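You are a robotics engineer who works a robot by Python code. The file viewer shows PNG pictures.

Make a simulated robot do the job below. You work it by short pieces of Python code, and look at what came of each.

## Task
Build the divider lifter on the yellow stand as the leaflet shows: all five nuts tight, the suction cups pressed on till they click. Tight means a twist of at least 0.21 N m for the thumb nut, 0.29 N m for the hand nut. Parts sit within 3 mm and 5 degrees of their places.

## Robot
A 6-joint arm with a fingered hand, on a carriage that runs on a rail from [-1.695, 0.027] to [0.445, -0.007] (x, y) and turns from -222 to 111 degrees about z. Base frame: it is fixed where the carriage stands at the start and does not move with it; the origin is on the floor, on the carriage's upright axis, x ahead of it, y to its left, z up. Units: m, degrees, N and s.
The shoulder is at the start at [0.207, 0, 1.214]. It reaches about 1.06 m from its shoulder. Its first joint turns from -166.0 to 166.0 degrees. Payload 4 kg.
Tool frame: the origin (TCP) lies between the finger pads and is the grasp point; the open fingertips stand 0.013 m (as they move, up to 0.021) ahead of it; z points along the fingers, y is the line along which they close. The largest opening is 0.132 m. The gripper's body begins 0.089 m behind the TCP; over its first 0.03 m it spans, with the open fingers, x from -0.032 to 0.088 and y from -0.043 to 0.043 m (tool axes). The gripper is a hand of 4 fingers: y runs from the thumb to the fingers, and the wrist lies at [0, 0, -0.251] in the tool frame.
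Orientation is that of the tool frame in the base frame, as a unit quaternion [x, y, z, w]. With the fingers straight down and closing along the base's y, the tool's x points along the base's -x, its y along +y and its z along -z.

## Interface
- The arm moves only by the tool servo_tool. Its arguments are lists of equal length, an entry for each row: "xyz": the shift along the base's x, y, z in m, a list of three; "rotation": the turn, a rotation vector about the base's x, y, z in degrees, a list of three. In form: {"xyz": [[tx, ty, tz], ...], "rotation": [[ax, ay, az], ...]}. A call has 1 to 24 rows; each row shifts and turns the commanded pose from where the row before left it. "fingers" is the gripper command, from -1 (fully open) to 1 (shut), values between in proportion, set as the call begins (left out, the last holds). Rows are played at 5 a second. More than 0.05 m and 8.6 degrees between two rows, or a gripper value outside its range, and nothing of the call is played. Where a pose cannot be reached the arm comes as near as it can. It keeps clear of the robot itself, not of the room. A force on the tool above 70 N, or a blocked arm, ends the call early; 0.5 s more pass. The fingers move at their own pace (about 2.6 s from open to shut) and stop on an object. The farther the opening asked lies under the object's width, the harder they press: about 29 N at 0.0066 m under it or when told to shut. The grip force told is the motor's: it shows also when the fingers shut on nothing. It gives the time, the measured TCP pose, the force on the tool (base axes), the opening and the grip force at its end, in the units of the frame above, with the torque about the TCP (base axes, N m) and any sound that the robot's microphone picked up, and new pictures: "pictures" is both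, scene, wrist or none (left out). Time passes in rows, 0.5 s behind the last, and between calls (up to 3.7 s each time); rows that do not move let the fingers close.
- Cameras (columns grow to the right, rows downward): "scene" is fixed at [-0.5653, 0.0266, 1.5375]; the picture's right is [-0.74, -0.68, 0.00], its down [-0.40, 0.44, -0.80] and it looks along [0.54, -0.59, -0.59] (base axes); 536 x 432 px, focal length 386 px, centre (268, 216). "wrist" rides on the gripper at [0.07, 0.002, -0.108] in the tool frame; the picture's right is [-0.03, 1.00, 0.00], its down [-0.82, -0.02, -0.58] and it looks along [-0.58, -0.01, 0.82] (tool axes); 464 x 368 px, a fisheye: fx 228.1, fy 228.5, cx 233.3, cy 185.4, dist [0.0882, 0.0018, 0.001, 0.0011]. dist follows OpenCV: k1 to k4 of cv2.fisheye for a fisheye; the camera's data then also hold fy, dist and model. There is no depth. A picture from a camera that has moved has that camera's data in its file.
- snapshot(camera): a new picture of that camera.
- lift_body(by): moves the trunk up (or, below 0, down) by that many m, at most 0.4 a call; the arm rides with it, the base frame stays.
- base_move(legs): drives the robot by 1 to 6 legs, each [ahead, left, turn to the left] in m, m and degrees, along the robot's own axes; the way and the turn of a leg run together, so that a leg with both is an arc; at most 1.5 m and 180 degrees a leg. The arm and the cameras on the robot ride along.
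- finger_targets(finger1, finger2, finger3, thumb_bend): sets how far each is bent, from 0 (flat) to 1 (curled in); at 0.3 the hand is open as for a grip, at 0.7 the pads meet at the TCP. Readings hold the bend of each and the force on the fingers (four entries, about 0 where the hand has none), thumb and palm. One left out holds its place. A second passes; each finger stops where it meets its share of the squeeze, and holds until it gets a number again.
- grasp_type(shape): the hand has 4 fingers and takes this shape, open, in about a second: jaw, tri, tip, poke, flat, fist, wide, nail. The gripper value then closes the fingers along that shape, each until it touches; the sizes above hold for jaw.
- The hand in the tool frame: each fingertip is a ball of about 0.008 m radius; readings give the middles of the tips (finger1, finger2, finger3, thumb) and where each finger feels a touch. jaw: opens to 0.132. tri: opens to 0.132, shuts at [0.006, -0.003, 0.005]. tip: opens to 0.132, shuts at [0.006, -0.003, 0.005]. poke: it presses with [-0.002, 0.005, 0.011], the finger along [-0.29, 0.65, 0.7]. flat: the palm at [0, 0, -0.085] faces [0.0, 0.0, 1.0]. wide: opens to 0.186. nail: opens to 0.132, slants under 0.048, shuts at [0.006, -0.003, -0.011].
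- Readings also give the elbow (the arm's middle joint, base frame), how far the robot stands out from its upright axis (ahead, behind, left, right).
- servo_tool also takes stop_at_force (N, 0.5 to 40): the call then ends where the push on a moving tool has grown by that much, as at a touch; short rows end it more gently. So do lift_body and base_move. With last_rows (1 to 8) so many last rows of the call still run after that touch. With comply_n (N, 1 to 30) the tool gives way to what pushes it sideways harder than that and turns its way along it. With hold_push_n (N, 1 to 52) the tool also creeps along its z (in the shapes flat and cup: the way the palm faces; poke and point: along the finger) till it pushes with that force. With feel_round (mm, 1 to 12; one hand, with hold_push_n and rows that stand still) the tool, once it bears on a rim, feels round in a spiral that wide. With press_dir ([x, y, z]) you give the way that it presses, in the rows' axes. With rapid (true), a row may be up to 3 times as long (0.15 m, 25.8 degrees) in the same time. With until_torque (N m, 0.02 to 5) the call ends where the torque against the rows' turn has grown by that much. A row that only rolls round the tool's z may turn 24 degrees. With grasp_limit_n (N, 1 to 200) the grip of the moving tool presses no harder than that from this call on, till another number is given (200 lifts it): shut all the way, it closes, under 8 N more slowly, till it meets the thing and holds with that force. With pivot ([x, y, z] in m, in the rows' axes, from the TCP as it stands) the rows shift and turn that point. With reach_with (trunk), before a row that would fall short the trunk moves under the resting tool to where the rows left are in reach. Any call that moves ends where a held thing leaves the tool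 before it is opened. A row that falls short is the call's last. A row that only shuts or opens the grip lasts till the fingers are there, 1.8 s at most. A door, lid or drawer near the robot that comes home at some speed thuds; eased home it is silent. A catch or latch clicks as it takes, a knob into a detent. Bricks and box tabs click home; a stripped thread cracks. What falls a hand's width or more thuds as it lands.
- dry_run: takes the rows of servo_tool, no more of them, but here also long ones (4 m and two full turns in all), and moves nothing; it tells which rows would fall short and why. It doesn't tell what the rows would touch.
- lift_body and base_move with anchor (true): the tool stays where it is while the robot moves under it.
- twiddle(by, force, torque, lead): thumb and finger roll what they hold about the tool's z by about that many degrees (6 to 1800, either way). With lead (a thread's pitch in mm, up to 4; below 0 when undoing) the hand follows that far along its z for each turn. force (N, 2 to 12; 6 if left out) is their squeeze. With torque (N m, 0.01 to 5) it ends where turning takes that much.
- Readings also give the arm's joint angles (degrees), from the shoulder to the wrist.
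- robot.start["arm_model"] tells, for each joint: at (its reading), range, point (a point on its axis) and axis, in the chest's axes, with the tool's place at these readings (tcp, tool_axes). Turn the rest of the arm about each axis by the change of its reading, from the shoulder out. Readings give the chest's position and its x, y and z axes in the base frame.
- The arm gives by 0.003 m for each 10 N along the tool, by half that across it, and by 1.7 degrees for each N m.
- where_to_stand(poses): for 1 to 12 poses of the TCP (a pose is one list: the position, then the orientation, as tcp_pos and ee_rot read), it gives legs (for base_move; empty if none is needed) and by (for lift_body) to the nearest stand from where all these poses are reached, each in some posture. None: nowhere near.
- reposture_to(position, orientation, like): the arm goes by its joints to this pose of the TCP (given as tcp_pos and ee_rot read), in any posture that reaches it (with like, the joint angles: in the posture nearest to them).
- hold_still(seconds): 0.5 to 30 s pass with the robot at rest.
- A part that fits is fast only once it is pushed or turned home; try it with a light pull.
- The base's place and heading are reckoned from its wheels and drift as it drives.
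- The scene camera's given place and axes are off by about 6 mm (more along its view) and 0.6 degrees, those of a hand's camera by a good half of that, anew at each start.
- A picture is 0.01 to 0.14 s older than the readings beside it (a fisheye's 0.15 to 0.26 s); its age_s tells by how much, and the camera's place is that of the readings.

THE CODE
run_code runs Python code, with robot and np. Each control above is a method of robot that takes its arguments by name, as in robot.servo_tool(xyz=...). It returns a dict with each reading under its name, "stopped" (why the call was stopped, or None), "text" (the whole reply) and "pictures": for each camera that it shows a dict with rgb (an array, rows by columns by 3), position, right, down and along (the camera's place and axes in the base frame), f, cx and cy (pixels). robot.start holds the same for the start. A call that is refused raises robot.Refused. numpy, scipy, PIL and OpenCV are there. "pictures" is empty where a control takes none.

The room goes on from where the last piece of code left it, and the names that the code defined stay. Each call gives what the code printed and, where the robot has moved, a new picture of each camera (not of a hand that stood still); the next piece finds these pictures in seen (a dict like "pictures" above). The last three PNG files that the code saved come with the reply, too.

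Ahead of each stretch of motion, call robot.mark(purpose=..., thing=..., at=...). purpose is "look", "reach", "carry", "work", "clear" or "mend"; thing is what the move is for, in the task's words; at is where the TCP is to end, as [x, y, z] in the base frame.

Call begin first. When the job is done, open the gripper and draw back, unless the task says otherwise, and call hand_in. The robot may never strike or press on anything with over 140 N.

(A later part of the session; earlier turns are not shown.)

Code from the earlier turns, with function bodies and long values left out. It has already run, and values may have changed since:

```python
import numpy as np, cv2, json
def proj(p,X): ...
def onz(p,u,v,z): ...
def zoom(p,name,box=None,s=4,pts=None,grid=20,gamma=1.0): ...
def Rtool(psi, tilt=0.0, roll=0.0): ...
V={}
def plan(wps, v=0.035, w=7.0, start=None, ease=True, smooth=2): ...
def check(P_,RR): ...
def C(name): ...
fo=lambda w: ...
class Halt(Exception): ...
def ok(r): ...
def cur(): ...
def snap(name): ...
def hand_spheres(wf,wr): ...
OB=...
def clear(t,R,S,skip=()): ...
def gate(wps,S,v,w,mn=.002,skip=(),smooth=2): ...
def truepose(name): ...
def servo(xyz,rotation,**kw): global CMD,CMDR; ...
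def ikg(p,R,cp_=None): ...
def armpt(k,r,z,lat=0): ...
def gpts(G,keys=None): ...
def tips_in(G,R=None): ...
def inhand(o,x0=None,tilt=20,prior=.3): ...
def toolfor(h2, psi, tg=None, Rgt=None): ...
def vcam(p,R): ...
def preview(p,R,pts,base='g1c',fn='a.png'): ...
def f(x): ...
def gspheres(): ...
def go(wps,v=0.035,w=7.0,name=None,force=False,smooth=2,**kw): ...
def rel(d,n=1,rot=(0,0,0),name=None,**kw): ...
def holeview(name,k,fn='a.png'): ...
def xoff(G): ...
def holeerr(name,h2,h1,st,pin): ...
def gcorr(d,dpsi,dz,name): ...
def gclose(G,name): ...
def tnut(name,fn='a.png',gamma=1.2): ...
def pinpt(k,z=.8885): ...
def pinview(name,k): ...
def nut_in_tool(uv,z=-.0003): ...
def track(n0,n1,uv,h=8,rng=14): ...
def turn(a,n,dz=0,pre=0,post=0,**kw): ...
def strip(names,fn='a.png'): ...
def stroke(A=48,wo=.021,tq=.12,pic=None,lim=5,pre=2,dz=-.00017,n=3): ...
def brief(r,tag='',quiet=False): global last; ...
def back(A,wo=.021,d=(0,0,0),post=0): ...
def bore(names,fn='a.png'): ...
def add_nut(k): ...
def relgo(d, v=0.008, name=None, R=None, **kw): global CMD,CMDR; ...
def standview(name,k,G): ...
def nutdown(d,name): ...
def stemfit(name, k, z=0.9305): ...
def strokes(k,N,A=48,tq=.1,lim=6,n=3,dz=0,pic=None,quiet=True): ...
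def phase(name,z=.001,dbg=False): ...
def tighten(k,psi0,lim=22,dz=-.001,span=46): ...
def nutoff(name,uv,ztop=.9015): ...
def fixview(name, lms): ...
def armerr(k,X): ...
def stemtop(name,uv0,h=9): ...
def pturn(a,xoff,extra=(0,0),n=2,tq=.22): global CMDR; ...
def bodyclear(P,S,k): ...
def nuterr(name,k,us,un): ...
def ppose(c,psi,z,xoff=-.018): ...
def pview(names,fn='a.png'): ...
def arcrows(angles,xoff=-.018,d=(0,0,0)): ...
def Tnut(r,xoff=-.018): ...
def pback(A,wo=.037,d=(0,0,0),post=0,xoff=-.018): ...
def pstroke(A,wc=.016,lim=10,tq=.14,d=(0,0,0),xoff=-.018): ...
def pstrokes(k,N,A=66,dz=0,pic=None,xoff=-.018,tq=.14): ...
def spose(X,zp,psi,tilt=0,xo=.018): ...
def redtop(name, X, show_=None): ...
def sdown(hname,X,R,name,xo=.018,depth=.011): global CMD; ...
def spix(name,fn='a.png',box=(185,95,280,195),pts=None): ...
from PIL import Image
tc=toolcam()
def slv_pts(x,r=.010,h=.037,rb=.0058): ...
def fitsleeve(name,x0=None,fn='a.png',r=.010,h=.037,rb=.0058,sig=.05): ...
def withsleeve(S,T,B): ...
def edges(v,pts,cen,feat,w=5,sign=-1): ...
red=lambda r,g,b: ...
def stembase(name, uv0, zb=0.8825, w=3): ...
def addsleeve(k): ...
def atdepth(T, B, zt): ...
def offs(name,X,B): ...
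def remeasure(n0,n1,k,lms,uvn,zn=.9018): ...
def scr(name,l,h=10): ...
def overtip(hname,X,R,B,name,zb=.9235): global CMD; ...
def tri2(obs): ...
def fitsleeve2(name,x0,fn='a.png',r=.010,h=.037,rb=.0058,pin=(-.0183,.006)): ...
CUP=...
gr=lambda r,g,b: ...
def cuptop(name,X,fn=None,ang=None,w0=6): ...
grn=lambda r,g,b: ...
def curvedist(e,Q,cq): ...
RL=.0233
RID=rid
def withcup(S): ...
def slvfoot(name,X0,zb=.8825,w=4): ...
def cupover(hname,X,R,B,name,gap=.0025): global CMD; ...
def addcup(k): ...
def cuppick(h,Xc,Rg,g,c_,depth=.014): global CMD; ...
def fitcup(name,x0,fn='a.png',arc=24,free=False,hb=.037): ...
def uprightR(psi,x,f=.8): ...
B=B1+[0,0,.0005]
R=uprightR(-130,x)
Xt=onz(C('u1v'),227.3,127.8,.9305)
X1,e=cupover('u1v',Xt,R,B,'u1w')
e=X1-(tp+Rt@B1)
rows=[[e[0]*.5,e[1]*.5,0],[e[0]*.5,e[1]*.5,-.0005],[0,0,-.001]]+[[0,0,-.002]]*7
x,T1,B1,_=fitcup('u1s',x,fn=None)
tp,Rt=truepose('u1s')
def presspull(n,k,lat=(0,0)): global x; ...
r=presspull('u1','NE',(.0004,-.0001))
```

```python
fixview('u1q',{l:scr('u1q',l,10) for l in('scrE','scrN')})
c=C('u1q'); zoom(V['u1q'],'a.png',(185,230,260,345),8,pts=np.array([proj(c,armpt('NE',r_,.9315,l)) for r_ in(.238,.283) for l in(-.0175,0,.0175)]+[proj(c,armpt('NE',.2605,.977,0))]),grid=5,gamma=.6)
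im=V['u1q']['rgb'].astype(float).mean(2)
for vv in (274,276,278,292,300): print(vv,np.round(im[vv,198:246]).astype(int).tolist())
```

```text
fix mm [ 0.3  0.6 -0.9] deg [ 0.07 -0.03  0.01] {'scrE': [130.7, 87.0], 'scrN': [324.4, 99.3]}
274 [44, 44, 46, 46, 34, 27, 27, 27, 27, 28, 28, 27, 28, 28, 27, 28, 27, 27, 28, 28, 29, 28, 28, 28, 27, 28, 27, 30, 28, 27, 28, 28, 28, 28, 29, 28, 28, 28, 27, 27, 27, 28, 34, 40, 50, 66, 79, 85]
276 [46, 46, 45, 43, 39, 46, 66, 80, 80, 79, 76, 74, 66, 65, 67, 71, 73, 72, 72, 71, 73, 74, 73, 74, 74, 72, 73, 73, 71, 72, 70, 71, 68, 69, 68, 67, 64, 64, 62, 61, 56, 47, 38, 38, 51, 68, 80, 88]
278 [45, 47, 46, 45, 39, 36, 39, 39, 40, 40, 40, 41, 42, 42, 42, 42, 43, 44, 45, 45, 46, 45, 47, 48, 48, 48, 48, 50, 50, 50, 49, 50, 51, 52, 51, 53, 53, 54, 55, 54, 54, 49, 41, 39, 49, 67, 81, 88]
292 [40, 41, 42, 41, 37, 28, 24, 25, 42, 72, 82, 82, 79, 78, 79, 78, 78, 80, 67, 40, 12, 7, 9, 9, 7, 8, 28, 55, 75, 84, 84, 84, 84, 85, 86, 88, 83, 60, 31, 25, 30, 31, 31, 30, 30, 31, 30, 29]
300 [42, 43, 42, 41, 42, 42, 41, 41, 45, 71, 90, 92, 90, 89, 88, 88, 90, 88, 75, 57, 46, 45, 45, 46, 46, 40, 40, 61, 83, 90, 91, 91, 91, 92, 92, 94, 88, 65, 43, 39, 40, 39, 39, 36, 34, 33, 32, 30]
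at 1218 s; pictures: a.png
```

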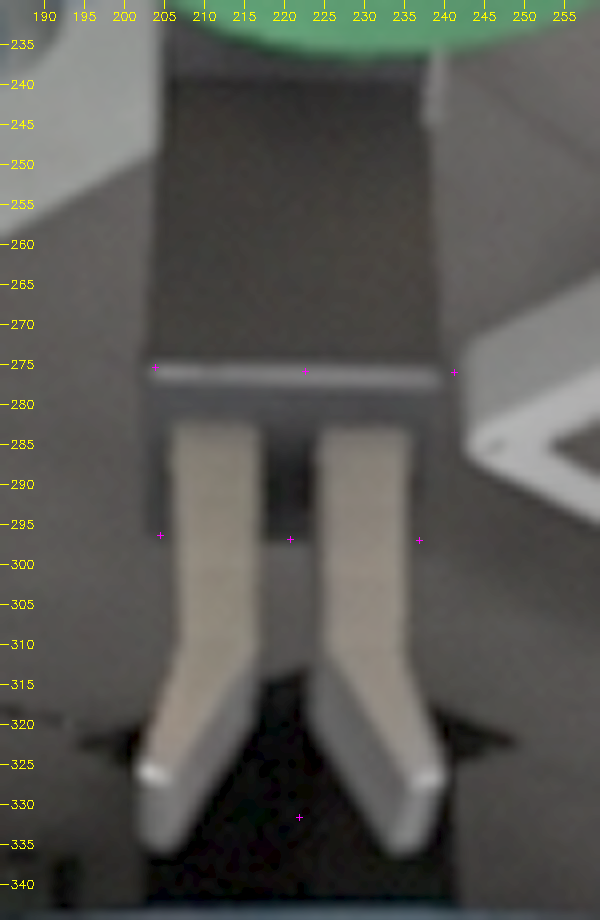

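```python
addcup('NE')
c=C('v1v')
zoom(V['v1v'],'a.png',(330,0,464,300),3,grid=10,gamma=1.)
for uv in ((444,60),(450,110),(452.5,160),(449,220),(438,270)): print(np.round(onz(c,*uv,.8005),3))
for n in ('v1v','v1w','g2s'):
    try: print(cuptop(n,np.r_[CUP['cup2'][:2],.837]))
    except Exception as ex: print(ex)
sc=seen['scene']
for uv in ((340,163),(420,200),(500,237)): print(np.round(onz(sc,*uv,.8005),3))
c=C('u1h'); print('leaflet',np.round(onz(c,99,100,.8018),3),np.round(onz(c,27,283,.8018),3))
```

```text
[ 0.138 -1.086  0.8  ]
[ 0.057 -1.088  0.8  ]
[-0.044 -1.092  0.8  ]
[-0.22  -1.096  0.8  ]
[-0.458 -1.09   0.8  ]
v1v cup top [ 0.0636 -1.0267  0.837 ] r 0.0230 med res mm 0.13
(array([ 0.0636, -1.0267,  0.837 ]), np.float64(0.02301506338604325))
v1w cup top [ 0.0634 -1.0268  0.837 ] r 0.0230 med res mm 0.09
(array([ 0.0634, -1.0268,  0.837 ]), np.float64(0.023018430463390676))
g2s cup top [ 0.0621 -1.026   0.837 ] r 0.0231 med res mm 0.10
(array([ 0.0621, -1.026 ,  0.837 ]), np.float64(0.023062967777244647))
[ 0.139 -1.159  0.8  ]
[-0.209 -1.126  0.8  ]
[-0.473 -1.1    0.8  ]
leaflet [ 0.41  -0.884  0.802] [ 0.863 -0.894  0.802]
at 1218 s; pictures: a.png
```

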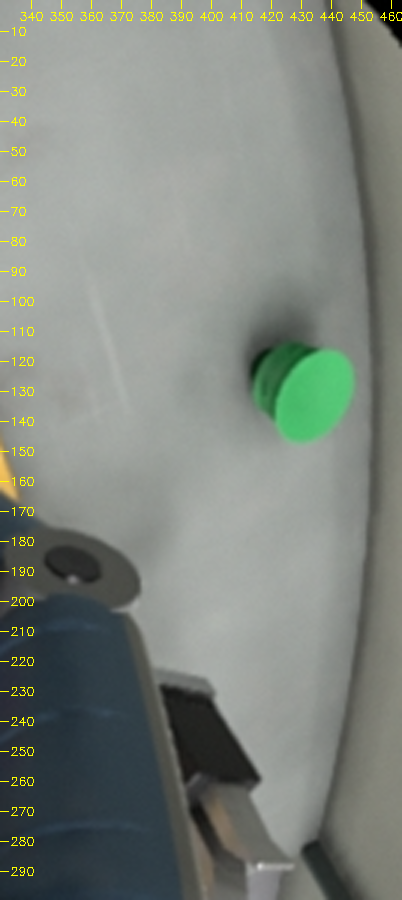

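```python
OB['wall']=lambda P: P[:,1]-(-1.086-.012*(.14-P[:,0]))
Xc=np.array([.0628,-1.0264,.837])
def hs2(wf,wr):
    S_=hand_spheres(wf,wr); i=np.where(S_[:,3]==.075)[0][0]; S_[i,3]=.045; return S_
S=hs2(.052,.052)
for psi in (-90,0,45,60,70,80,90,100):
    print(psi,clear(Xc-[0,0,.013],Rtool(psi),S)[:3],np.round(ikg(Xc-[0,0,.013],Rtool(psi))[0]))
Image.fromarray(seen['scene']['rgb'][40:180,160:300]).resize((980,980),Image.BICUBIC).save('a.png')
print(last['stands out'],last['robot x, y, heading'])
```

```text
-90 [(np.float64(-0.0315), 'wall'), (np.float64(0.01), 'table'), (np.float64(0.0808), 'barSW')] [11. 60.  0. 58.  0. 62. 80.]
0 [(np.float64(-0.0051), 'wall'), (np.float64(0.01), 'table'), (np.float64(0.0792), 'barSW')] [ 11.  60.   0.  58.   0.  62. -10.]
45 [(np.float64(-0.002), 'wall'), (np.float64(0.01), 'table'), (np.float64(0.076), 'barSW')] [ 11.  60.   0.  58.   0.  62. -56.]
60 [(np.float64(0.0063), 'wall'), (np.float64(0.01), 'table'), (np.float64(0.0734), 'barSW')] [ 11.  60.   0.  58.   0.  62. -70.]
70 [(np.float64(0.01), 'table'), (np.float64(0.0135), 'wall'), (np.float64(0.0739), 'barSW')] [ 11.  60.   0.  58.   0.  62. -80.]
80 [(np.float64(0.01), 'table'), (np.float64(0.0155), 'wall'), (np.float64(0.0761), 'barSW')] [ 11.  60.   0.  58.   0.  62. -90.]
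90 [(np.float64(0.01), 'table'), (np.float64(0.0155), 'wall'), (np.float64(0.0755), 'gSWb')] [  11.   60.    0.   58.    0.   62. -100.]
100 [(np.float64(0.01), 'table'), (np.float64(0.0155), 'wall'), (np.float64(0.0657), 'gSWb')] [  11.   60.    0.   58.    0.   62. -110.]
[0.716, 0.3, 0.487, 2.12] [0.1898, -0.0019, -89.2]
at 1218 s; pictures: a.png
```

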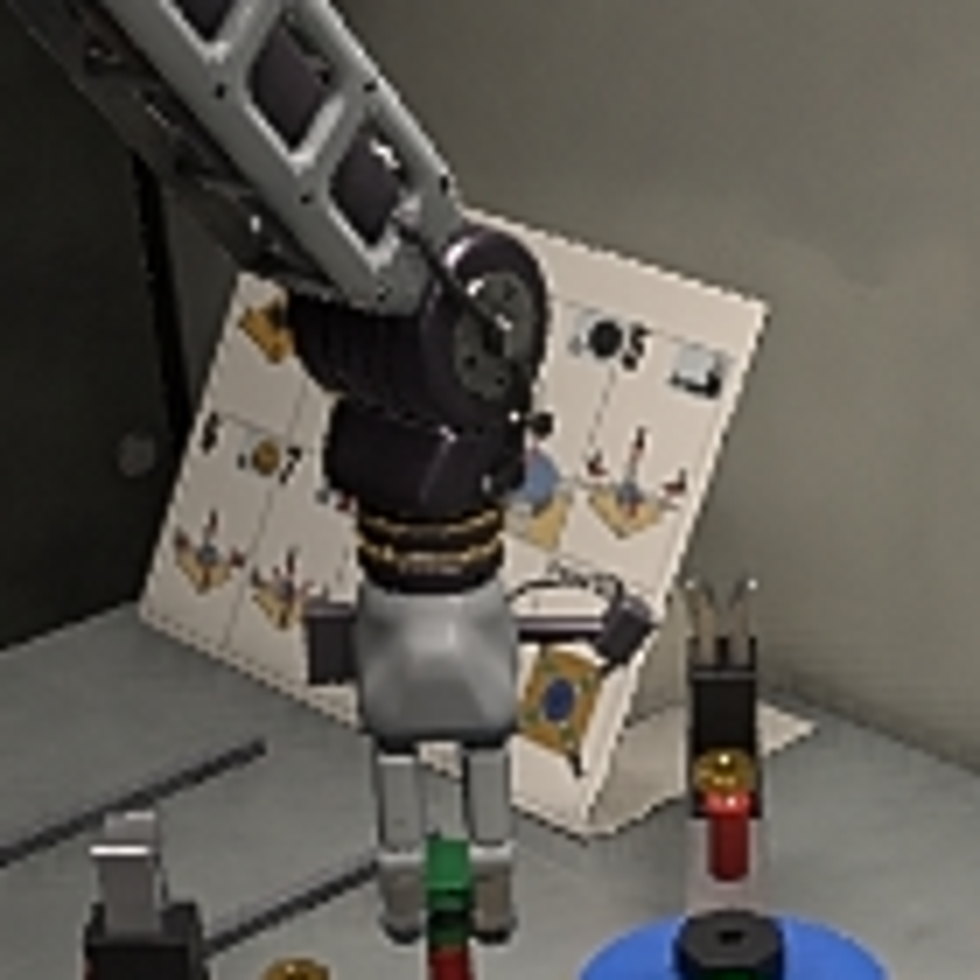

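```python
def hs2(wf,wr):
    S_=hand_spheres(wf,wr); i=np.where(S_[:,3]==.075)[0][0]; S_[i,3]=.05
    return np.vstack([S_,[[-.043,0,z,.012] for z in(-.108,-.12,-.132)]])
S=hs2(.054,.054)
p,R0=cur(); Rg=Rtool(78,3)
pg=Xc-[0,0,.0135]; hov=pg+[0,.009,.042]
print(clear(pg,Rg,S)[:3])
wps=[(p+[0,0,.035],R0),(p+[-.008,-.015,.062],Rtool(-118)),(np.r_[.18,-.75,1.0],Rtool(-60)),(np.r_[.14,-.85,.97],Rtool(0,1)),(np.r_[.10,-.95,.93],Rtool(52,2)),(hov+[.005,.012,.025],Rg),(hov,Rg)]
gate(wps,S,.024,8,mn=.003)
xyz,rot,P_,RR=plan(wps,.024,8); print([(float(a),b) for a,b in [clear(t,R_.as_matrix(),S)[0] for t,R_ in zip(P_,RR)]],check(P_,RR),np.linalg.norm(rot,axis=1).max())
robot.mark(purpose='clear',thing='suction cup',at=[round(float(v),4) for v in wps[1][0]])
r=servo([[0,0,-.0007],[0,0,0],[0,0,0],[0,0,0]],[[0,0,0]]*4,fingers=fo(.054)); brief(r)
assert max(r['finger forces'])<.6
robot.mark(purpose='reach',thing='suction cup',at=[round(float(v),4) for v in pg])
CMD=None
r=ok(go(wps,v=.024,w=8,name='u2h')); print(r['stands out'])
Xc,rr=cuptop('u2h',Xc,'a.png')
```

```text
[(np.float64(0.0086), 'table'), (np.float64(0.0121), 'wall'), (np.float64(0.0738), 'barSW')]
clearance 0.0058 cupNE row 0 of 31
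[(0.0101, 'cupNE'), (0.0058, 'cupNE'), (0.0088, 'cupNE'), (0.0203, 'cupNE'), (0.0298, 'cupNE'), (0.0337, 'cupNE'), (0.0349, 'cupNE'), (0.0367, 'cupNE'), (0.0403, 'cupNE'), (0.0461, 'cupNE'), (0.054, 'cupNE'), (0.0632, 'cupNE'), (0.0684, 'hnut'), (0.0645, 'hnut'), (0.06, 'hnut'), (0.057, 'hnut'), (0.0565, 'hnut'), (0.059, 'stemSE'), (0.0626, 'stemSE'), (0.0632, 'stemSW'), (0.0555, 'stemSW'), (0.0516, 'stemSW'), (0.0526, 'stemSW'), (0.0616, 'stemSW'), (0.0635, 'slvSW'), (0.0641, 'gSWb'), (0.0601, 'gSWj'), (0.0617, 'gSWb'), (0.0524, 'wall'), (0.0376, 'wall'), (0.0277, 'wall'), (0.0211, 'wall')] ([], array([ 11.5,  54. ,   0. ,  64.4,  -0.1,  58.6, -88.6])) 7.741110093623691
 1219.8 p [0.2323, -0.6373, 0.9432] psi -129.7 F [0.4, -0.5, 0.5] T [-0.01, 0.01, 0.0] w 0.0556 0.1 [0.0, 0.0, 0.0, 0.0, 0.0] []
1227.1 [0.0619, -1.0161, 0.8653] [-0.1, -0.3, 0.0] [-0.01, 0.0, 0.0] 0.0556 0.1 psi 77.97 z [-0.002 -0.045] q [11.7, 53.9, 0.0, 64.7, 0.4, 58.8, -88.8] m-cmd [-0.4  0.4 -0.3]
   | mean force: [0.25, 0.46, -0.14]
   err mm [-0.9  1.3 -0.2]
[1.052, 0.3, 0.487, 2.12]
u2h cup top [ 0.0616 -1.0265  0.837 ] r 0.0231 med res mm 0.11
at 1227 s; pictures: scene, wrist, a.png
```

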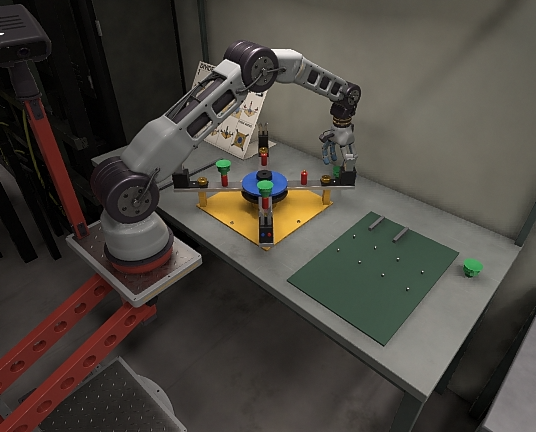

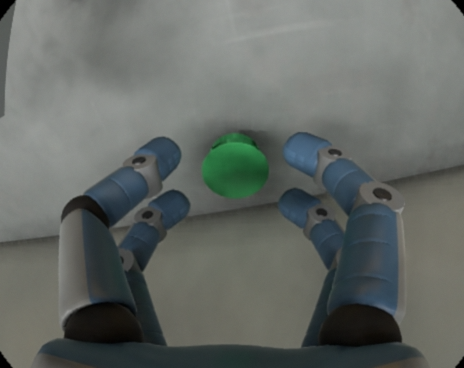

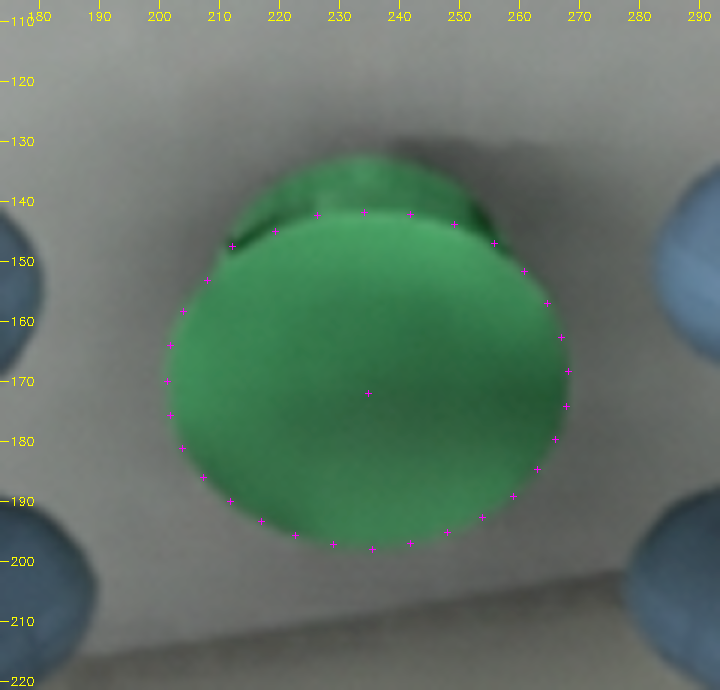

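```python
def cuppick(h,Xc,Rg,g,c_,depth=.0145):
    global CMD
    tp,_=truepose(h); d=Xc-[0,0,depth]-tp; print('d',np.round(d,4))
    p,_=cur(); CMD=p+.5*(CMD-p)
    r=ok(go([(p+d*[1,1,.45],Rg),(p+d,Rg)],v=.009,name=g))
    X2,rr=cuptop(g,Xc); tp,Rt=truepose(g); T0=Rt.T@(X2-tp); dn=Rt.T@[0,0,-1.]; x,T,B,_=fitcup(g,[*T0,dn[0],dn[1]],arc=60,fn='b.png')
    e=.5*(T+T0)+.018*dn; print('groove offset',np.round(e*1e3,1))
    if np.abs(e[:2]).max()>.004: raise Halt('offset')
    d=Rg@[e[0]-.0002,e[1],0]; d[2]=0
    if np.linalg.norm(d)<.001: d*=0
    r=servo([d.tolist()]+[[0,0,0]]*(9 if d.any() else 4),[[0,0,0]]*(10 if d.any() else 5),fingers=1,grasp_limit_n=18); brief(r); print(r['fingertips'],r['touch'])
    snap(c_); return fitcup(c_,[0,0,-.0145,0,0])
x,T,B,_=cuppick('u2h',Xc,Rg,'u2g','u2c')
```

```text
d [-0.0009 -0.0105 -0.043 ]
1229.0 [0.0611, -1.0267, 0.8214] [-0.1, 0.3, 0.1] [0.02, -0.01, 0.03] 0.0556 0.0 psi 77.81 z [-0.007 -0.055] q [11.5, 58.3, 0.0, 62.7, 0.1, 55.9, -88.5] m-cmd [ 0.  -0.  -0.7]
   | mean force: [-0.3, -0.35, -0.34]
   err mm [ 0.1 -0.1 -0.9]
u2g cup top [ 0.0618 -1.0257  0.837 ] r 0.0231 med res mm 0.06
u2g top [ -0.9   0.  -13.8] neck [ 0.9 -0.  23.1] tilt [ 2.8 -0.1] med res px 0.10 36 13
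groove offset [ 0.5 -0.   3.6]
 1231.9 p [0.0611, -1.0267, 0.8214] psi 77.8 F [0.5, -0.1, 0.6] T [-0.01, -0.02, -0.02] w 0.0084 0.1 [0.0, 0.0, 0.0, 0.0, 0.0] []
Traceback (most recent call last):
  File "code294", line 14, in <module>
    x,T,B,_=cuppick('u2h',Xc,Rg,'u2g','u2c')
            ~~~~~~~^^^^^^^^^^^^^^^^^^^^^^^^^
  File "code294", line 12, in cuppick
    r=servo([d.tolist()]+[[0,0,0]]*(9 if d.any() else 4),[[0,0,0]]*(10 if d.any() else 5),fingers=1,grasp_limit_n=18); brief(r); print(r['fingertips'],r['touch'])
                                                                                                                                                       ~^^^^^^^^^
KeyError: 'touch'
at 1232 s; pictures: scene, wrist, b.png
```

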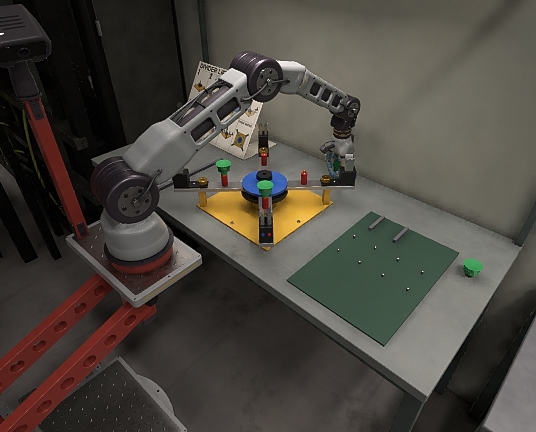

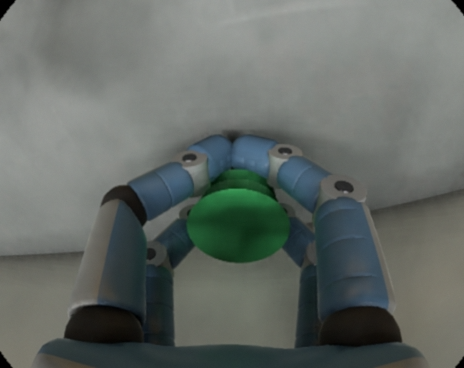

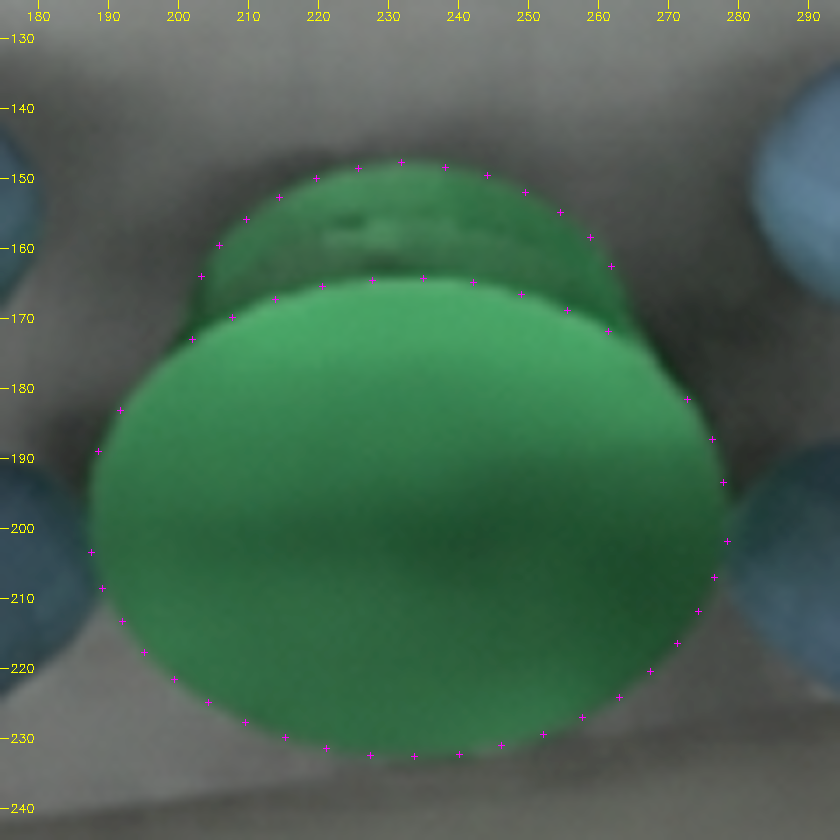

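```python
print(last['text'])
_=snap('u2c'); zoom(V['u2c'],'b.png',(165,120,315,280),6,grid=10,gamma=.6)
def fitcup_(name,x0,**kw):
    out=fitcup(name,x0,fn=None,**kw); x=out[0]; T,_,ring=slv_pts(x); ax=np.array([x[3],x[4],1]); ax/=np.linalg.norm(ax); A=np.arange(0,360,10)
    zoom(V[name],'a.png',(165,120,315,280),6,pts=np.vstack([proj(tc,ring(T,RL,A)),proj(tc,ring(T+RID[1]*ax,RID[0],A[(A<80)|(A>280)]))]),grid=10,gamma=.6); return out
x,T,B,_=fitcup_('u2c',[-.006,.002,-.027,0,0])
Image.fromarray(seen['scene']['rgb'][120:200,300:380]).resize((800,800),Image.BICUBIC).save('c.png')
```

```text
clock: 1231.9
tcp_pos: [0.0611, -1.0267, 0.8214]
ee_rot: [0.778, 0.628, -0.02, 0.019]
wrist_force: [0.5, -0.1, 0.6]
mean force: [-0.05, -0.15, -0.11]
torque: [-0.01, -0.02, -0.02]
width: 0.0084
grip_force: 0.1
shape: tip
bend: [0.71, 0.71, 0.72, 0.69]
finger forces: [0.0, 0.0, 0.0, 0.0, 0.0, 0.1]
fingertips: [[0.0183, 0.0067, 0.0017], [-0.0187, 0.0075, 0.0013], [-0.0182, -0.0051, 0.002], [0.0191, -0.006, 0.0027]]
joint angles: [11.5, 58.3, 0.0, 62.8, 0.1, 55.9, -88.5]
elbow: [0.1277, -0.673, 1.2336]
joints allow a turn about the tool's z of: [260.0, -80.0]
trunk travel left (down, up): [-0.359, 0.269]
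robot x, y, heading: [0.1898, -0.0019, -89.2]
stands out: [1.061, 0.3, 0.487, 2.12]
chest position: [0.1977, -0.3004, 1.0434]
chest axes: [[0.0159, -0.9999, 0.0], [0.9999, 0.0159, 0.0], [0.0, 0.0, 1.0]]
u2c top [ -2.2   2.2 -32.2] neck [-3.2  3.9  4.8] tilt [-1.6  2.7] med res px 0.13 36 13
at 1232 s; pictures: b.png, a.png, c.png
```

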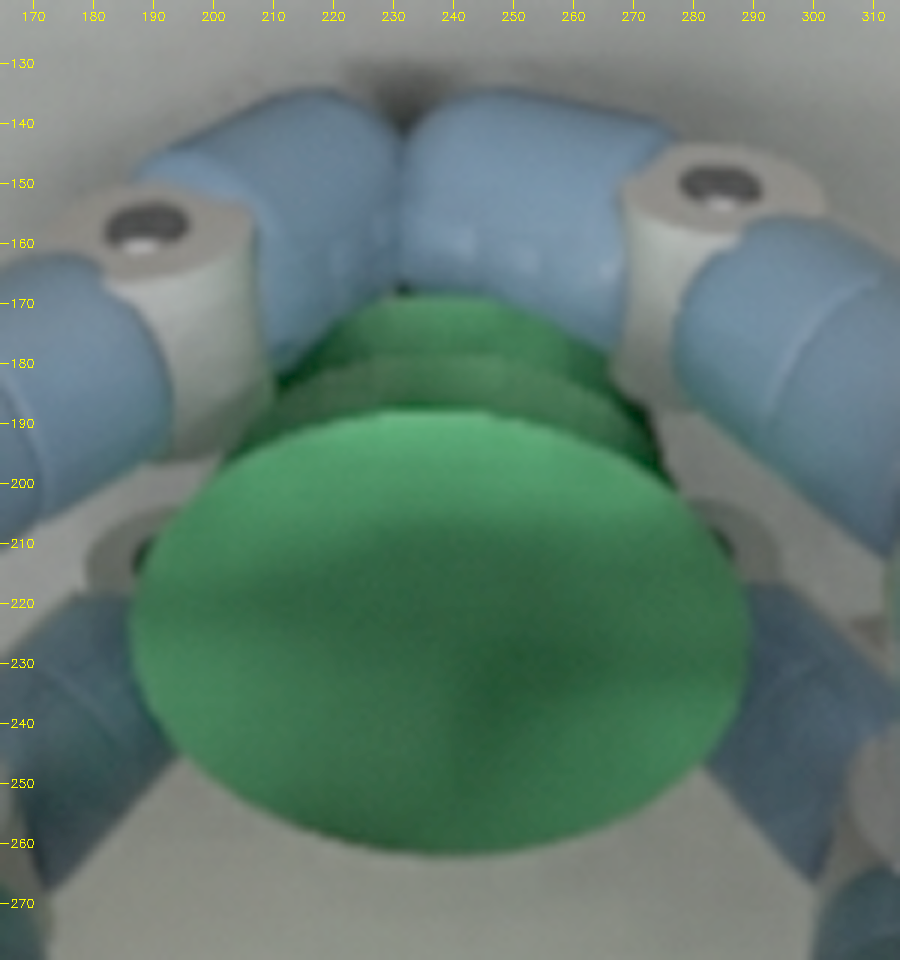

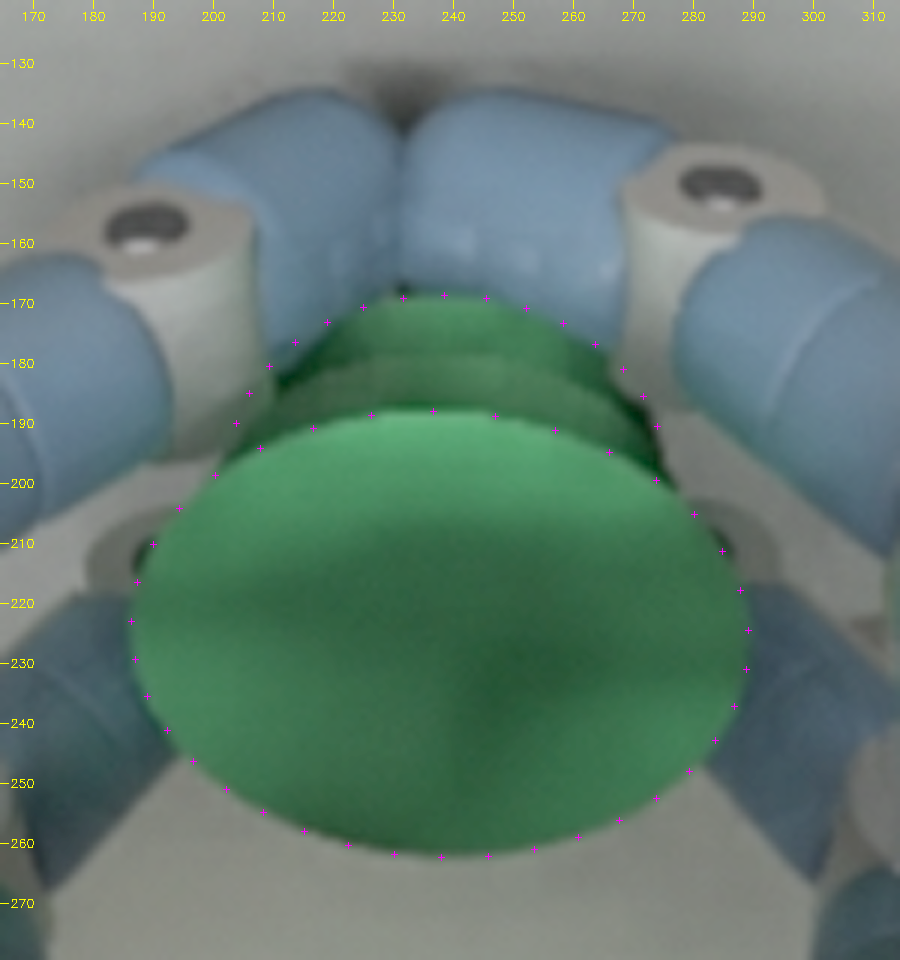

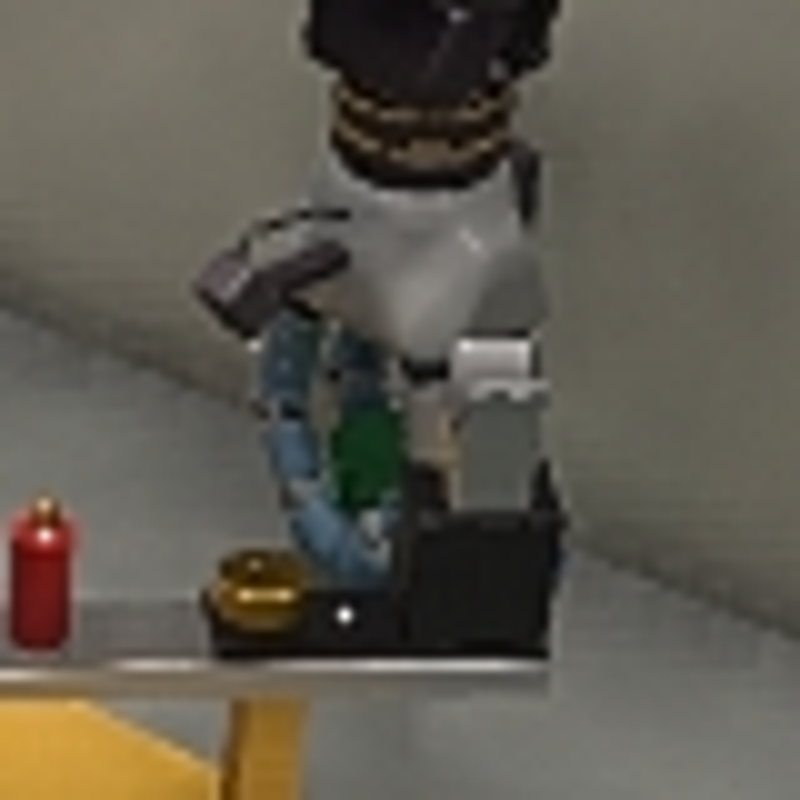

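```python
p,R0=cur(); Rg=Rtool(78,0)
goal=np.array([p[0],p[1]+.008,.8165])
robot.mark(purpose='mend',thing='suction cup, set down to be gripped anew',at=[round(float(v),4) for v in goal])
r=go([(goal,Rg)],v=.003,w=1,name='u2d',stop_at_force=3)
x,T,B,_=fitcup_('u2d',x); print(last['stands out'])
```

```text
1233.8 [0.0623, -1.0169, 0.8158] [-0.4, -0.2, 0.4] [0.01, 0.0, 0.0] 0.0018 11.1 psi 78.14 z [-0.    -0.003] q [11.6, 59.2, 0.0, 61.7, 0.0, 59.0, -88.8] m-cmd [ 1.2  1.8 -1. ]
   | mean force: [-0.04, -0.09, -0.14]
   | touch: [[0.0139, 0.0161, -0.0149], -, -, -]
   err mm [ 1.2  1.8 -0.7]
u2d top [ -3.2  -2.  -29. ] neck [-0.4  9.3  6.1] tilt [ 4.6 18.5] med res px 0.17 36 13
[1.064, 0.3, 0.487, 2.12]
at 1234 s; pictures: scene, wrist, a.png
```

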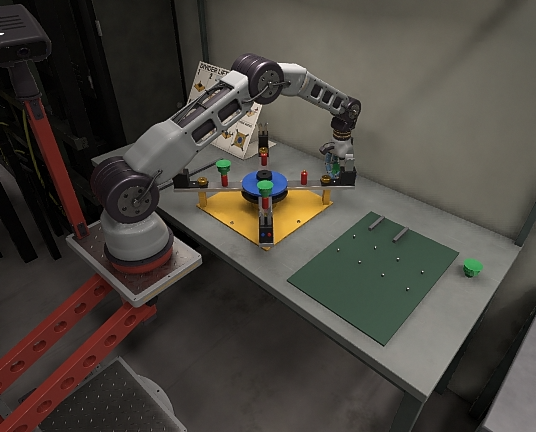

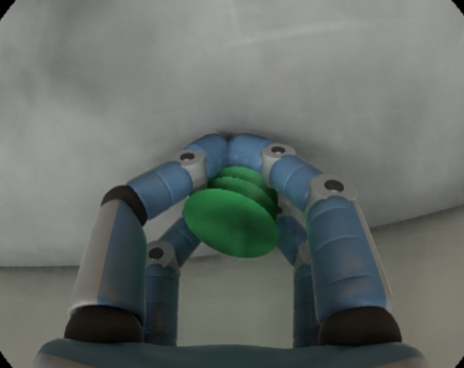

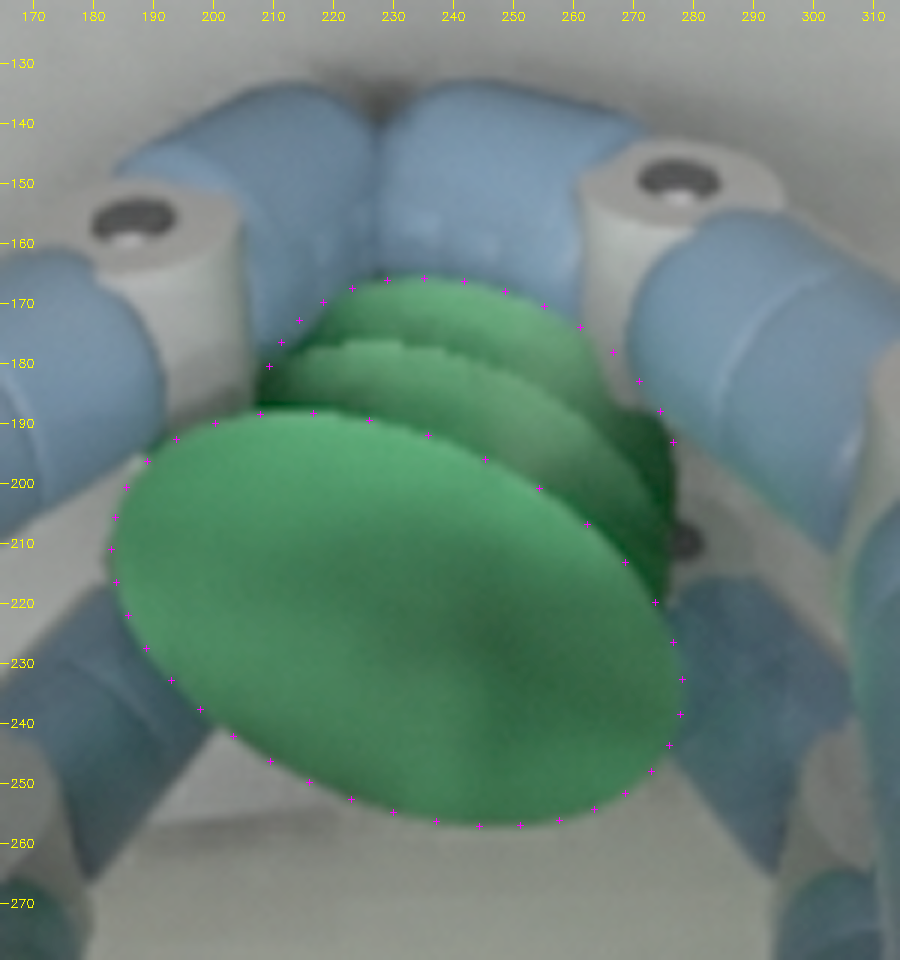

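```python
def look_cup(n,x0):
    snap(n); out=fitcup_(n,x0); tp,Rt=truepose(n); print('world top',np.round(tp+Rt@out[1],4),'neck',np.round(tp+Rt@out[2],4),last['finger forces'],last['fingertips']); return out
r=servo([[0,0,0]]*3,[[0,0,0]]*3,fingers=fo(.011),grasp_limit_n=8); brief(r)
x,T,B,_=look_cup('u2e',x+[0,0,.004,0,0])
```

```text
1235.2 p [0.0623, -1.0169, 0.8159] psi 78.1 F [0.0, 0.9, 0.0] T [-0.01, 0.02, -0.02] w 0.0115 0.0 [0.0, 0.1, 0.1, 0.0, 0.1] []
u2e top [ -2.4  -1.8 -20.6] neck [ 0.1 11.9 13.7] tilt [ 4.2 22.9] med res px 0.13 35 13
world top [ 0.0606 -1.0192  0.8365] neck [ 0.0745 -1.0196  0.8022] [0.0, 0.1, 0.1, 0.0, 0.1, 0.0] [[0.0186, 0.0139, 0.0048], [-0.0179, 0.0141, 0.0058], [-0.0181, -0.0127, 0.0047], [0.0183, -0.0129, 0.0049]]
at 1235 s; pictures: scene, wrist, a.png
```

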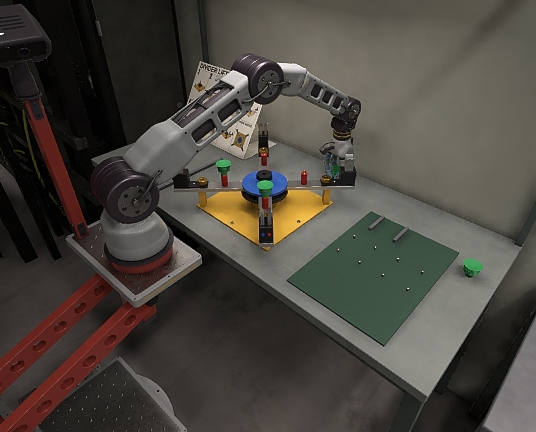

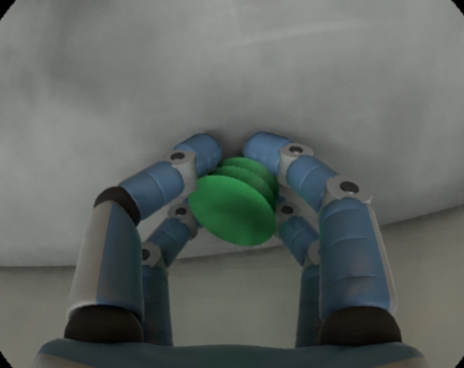

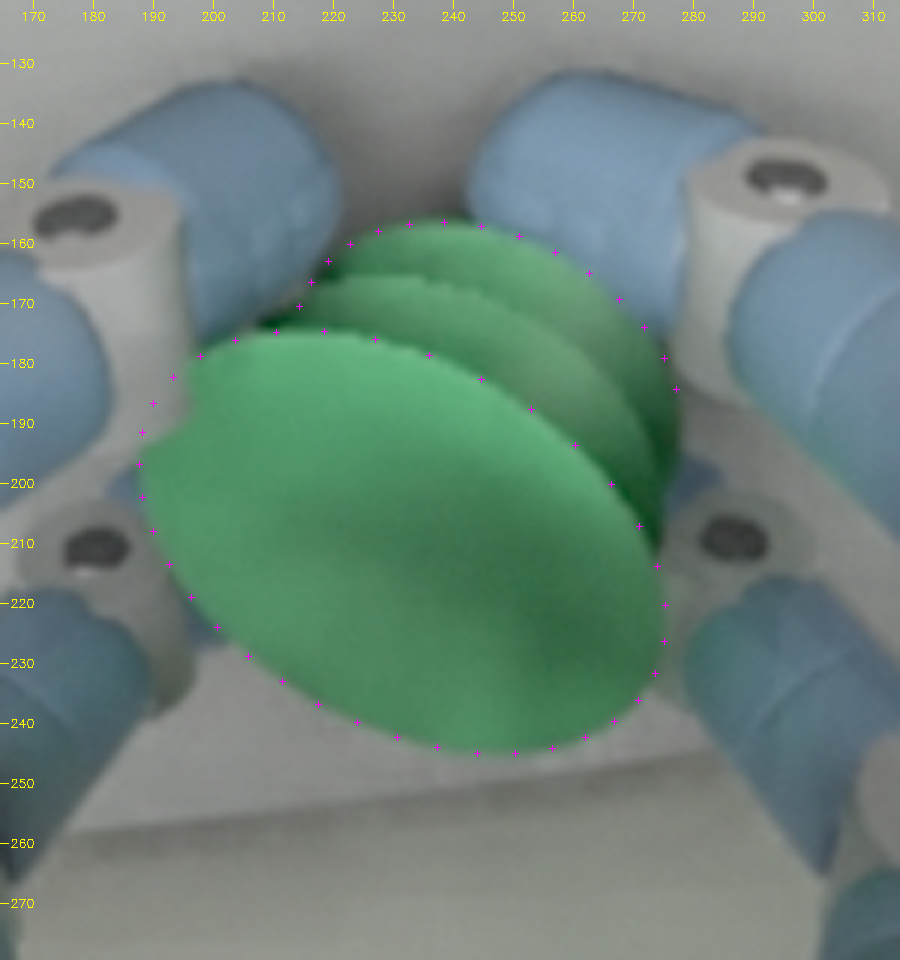

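```python
r=robot.finger_targets(finger1=.555,finger2=.555); brief(r)
x,T,B,_=look_cup('u2f',x)
```

```text
1236.5 p [0.0623, -1.0169, 0.8159] psi 78.1 F [0.1, -0.3, -0.6] T [0.0, -0.01, -0.01] w 0.0239 0.1 [0.0, 0.0, 0.1, 0.0, 0.0] []
u2f top [ -5.3  -1.1 -20.3] neck [-0.2 12.2 13.8] tilt [ 8.5 22.4] med res px 0.13 36 13
world top [ 0.0606 -1.0222  0.8362] neck [ 0.0747 -1.0201  0.8021] [0.0, 0.0, 0.1, 0.0, 0.0, 0.1] [[0.018, 0.0254, 0.005], [-0.0179, 0.0238, 0.005], [-0.0181, -0.0127, 0.0047], [0.0183, -0.0129, 0.0049]]
at 1236 s; pictures: scene, wrist, a.png
```

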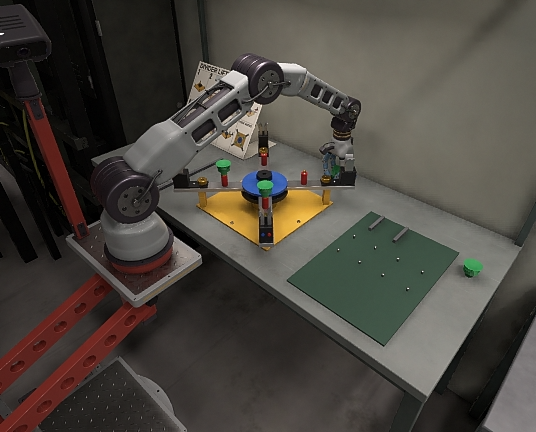

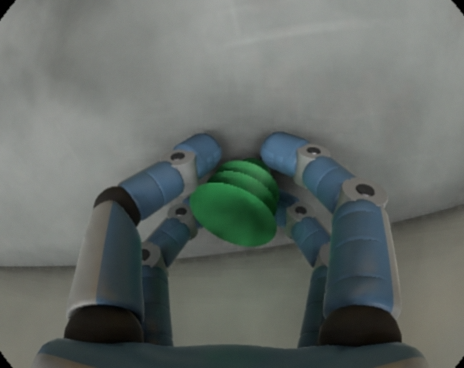

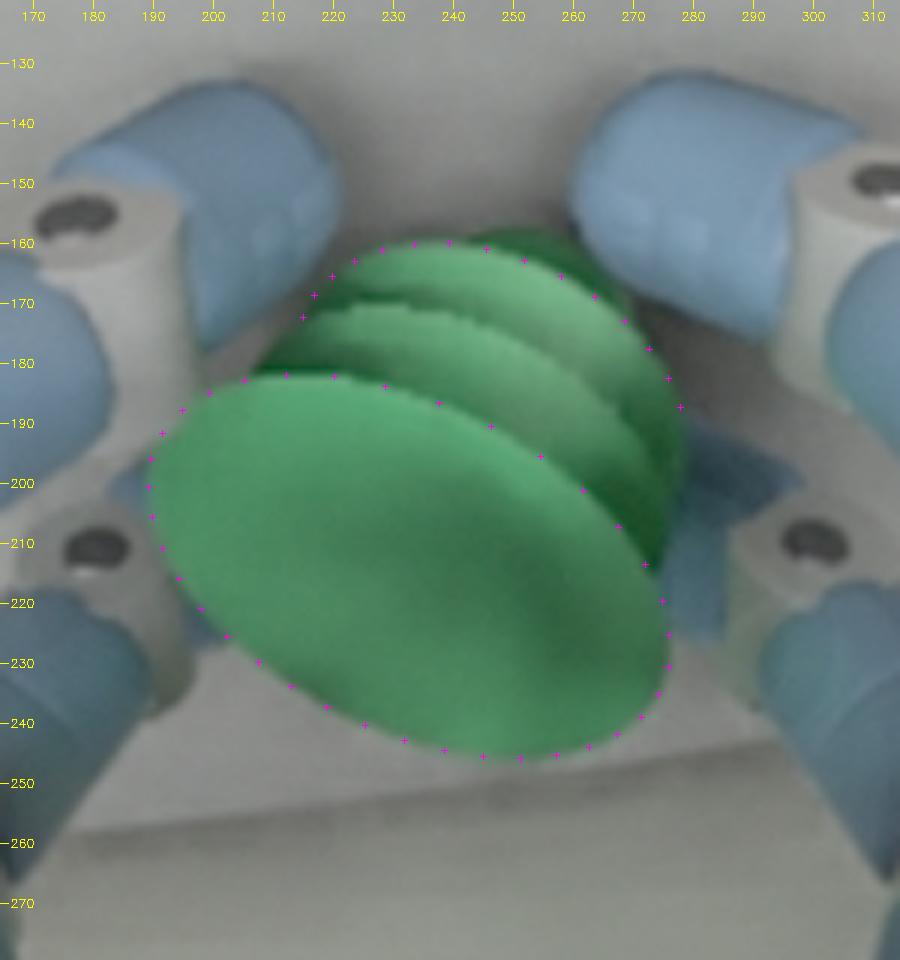

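```python
print(last['bend'])
if last['bend'][0]<.57: r=robot.finger_targets(finger1=.50,finger2=.50); brief(r); print(r['bend'],r['fingertips'])
d=Rg@[.0018,.0057,0]
r=rel(d,5,name='u2i')
zoom(V['u2i'],'b.png',(165,120,315,280),6,grid=10,gamma=.6); print(r['bend'],r['fingertips'])
```

```text
[0.6, 0.6, 0.67, 0.66]
1238.0 [0.0674, -1.0164, 0.8165] [-0.5, 0.3, 0.1] [-0.04, -0.01, -0.03] 0.0306 0.0 psi 78.14 z [-0.    -0.003] q [11.2, 59.0, 0.0, 62.0, 0.0, 58.9, -88.4] m-cmd [ 0.4  1.7 -0.3]
   | mean force: [-0.01, -0.01, -0.25]
[0.55, 0.55, 0.67, 0.66] [[0.0176, 0.0319, 0.0048], [-0.0178, 0.033, 0.0047], [-0.0181, -0.0127, 0.0047], [0.0191, -0.0138, 0.005]]
at 1238 s; pictures: scene, wrist, b.png
```

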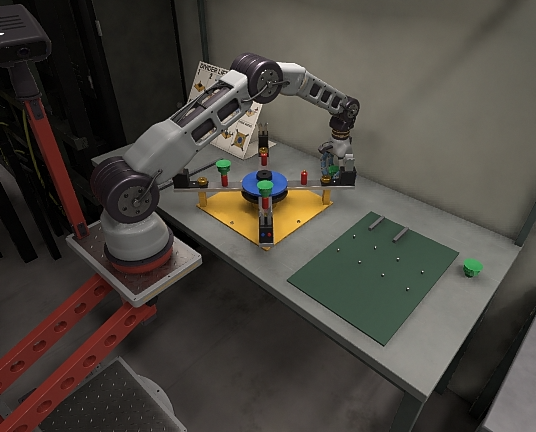

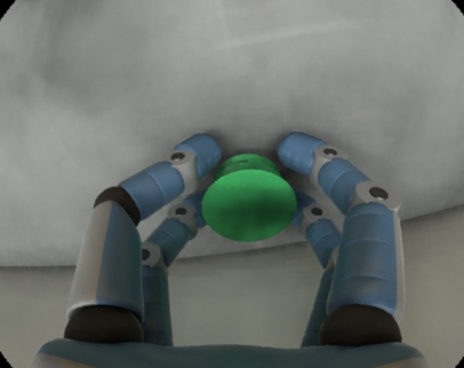

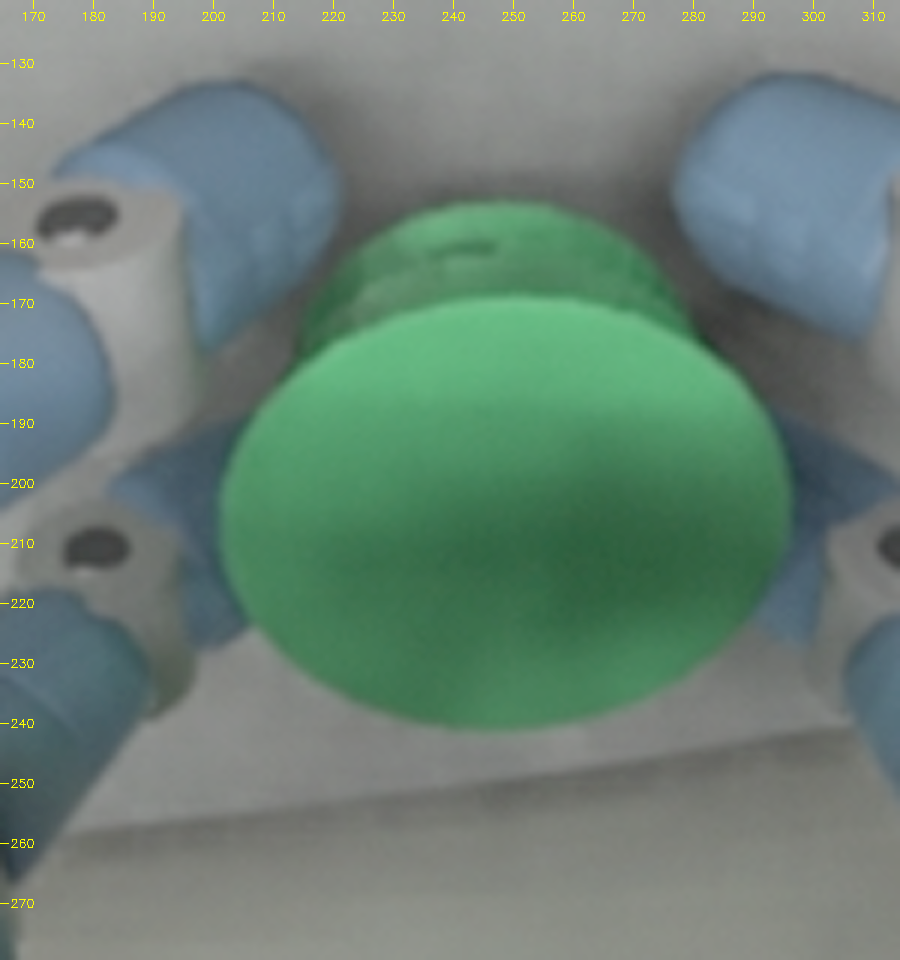

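```python
x,T,B,_=fitcup('u2i',[-.002,.008,-.019,0,0],fn=None,arc=60); tp,Rt=truepose('u2i'); Xc=tp+Rt@T; print(Xc)
p,_=cur(); d=Xc-[0,0,.0112]-tp; print(d)
robot.mark(purpose='reach',thing='suction cup',at=[round(float(v),4) for v in p+d])
r=ok(go([(p+d*[.5,.5,.1],Rg),(p+d,Rg)],v=.003,name='u2j',fingers=fo(.046),smooth=1))
x,T,B,_=fitcup('u2j',[0,0,-.0112,0,0],fn='a.png',arc=60); print(last['stands out'])
```

```text
u2i top [ -0.7   8.  -19.7] neck [-0.7  8.1 17.3] tilt [-0.   0.1] med res px 0.13 36 13
[ 0.0752 -1.0191  0.8366]
[ 0.0077 -0.0023  0.0085]
1239.7 [0.0755, -1.0184, 0.8257] [0.0, 0.7, -0.1] [0.0, -0.01, 0.03] 0.0459 0.0 psi 78.14 z [-0.    -0.003] q [10.6, 58.4, 0.0, 61.8, 0.0, 59.7, -87.8] m-cmd [0.6 1.2 0.5]
   | mean force: [-0.05, 0.14, 0.52]
   err mm [0.4 0.3 0.7]
u2j top [ -0.5   0.1 -10.6] neck [-0.7  0.  26.4] tilt [-0.3 -0.1] med res px 0.15 36 13
[1.066, 0.3, 0.487, 2.12]
at 1240 s; pictures: scene, wrist, a.png
```

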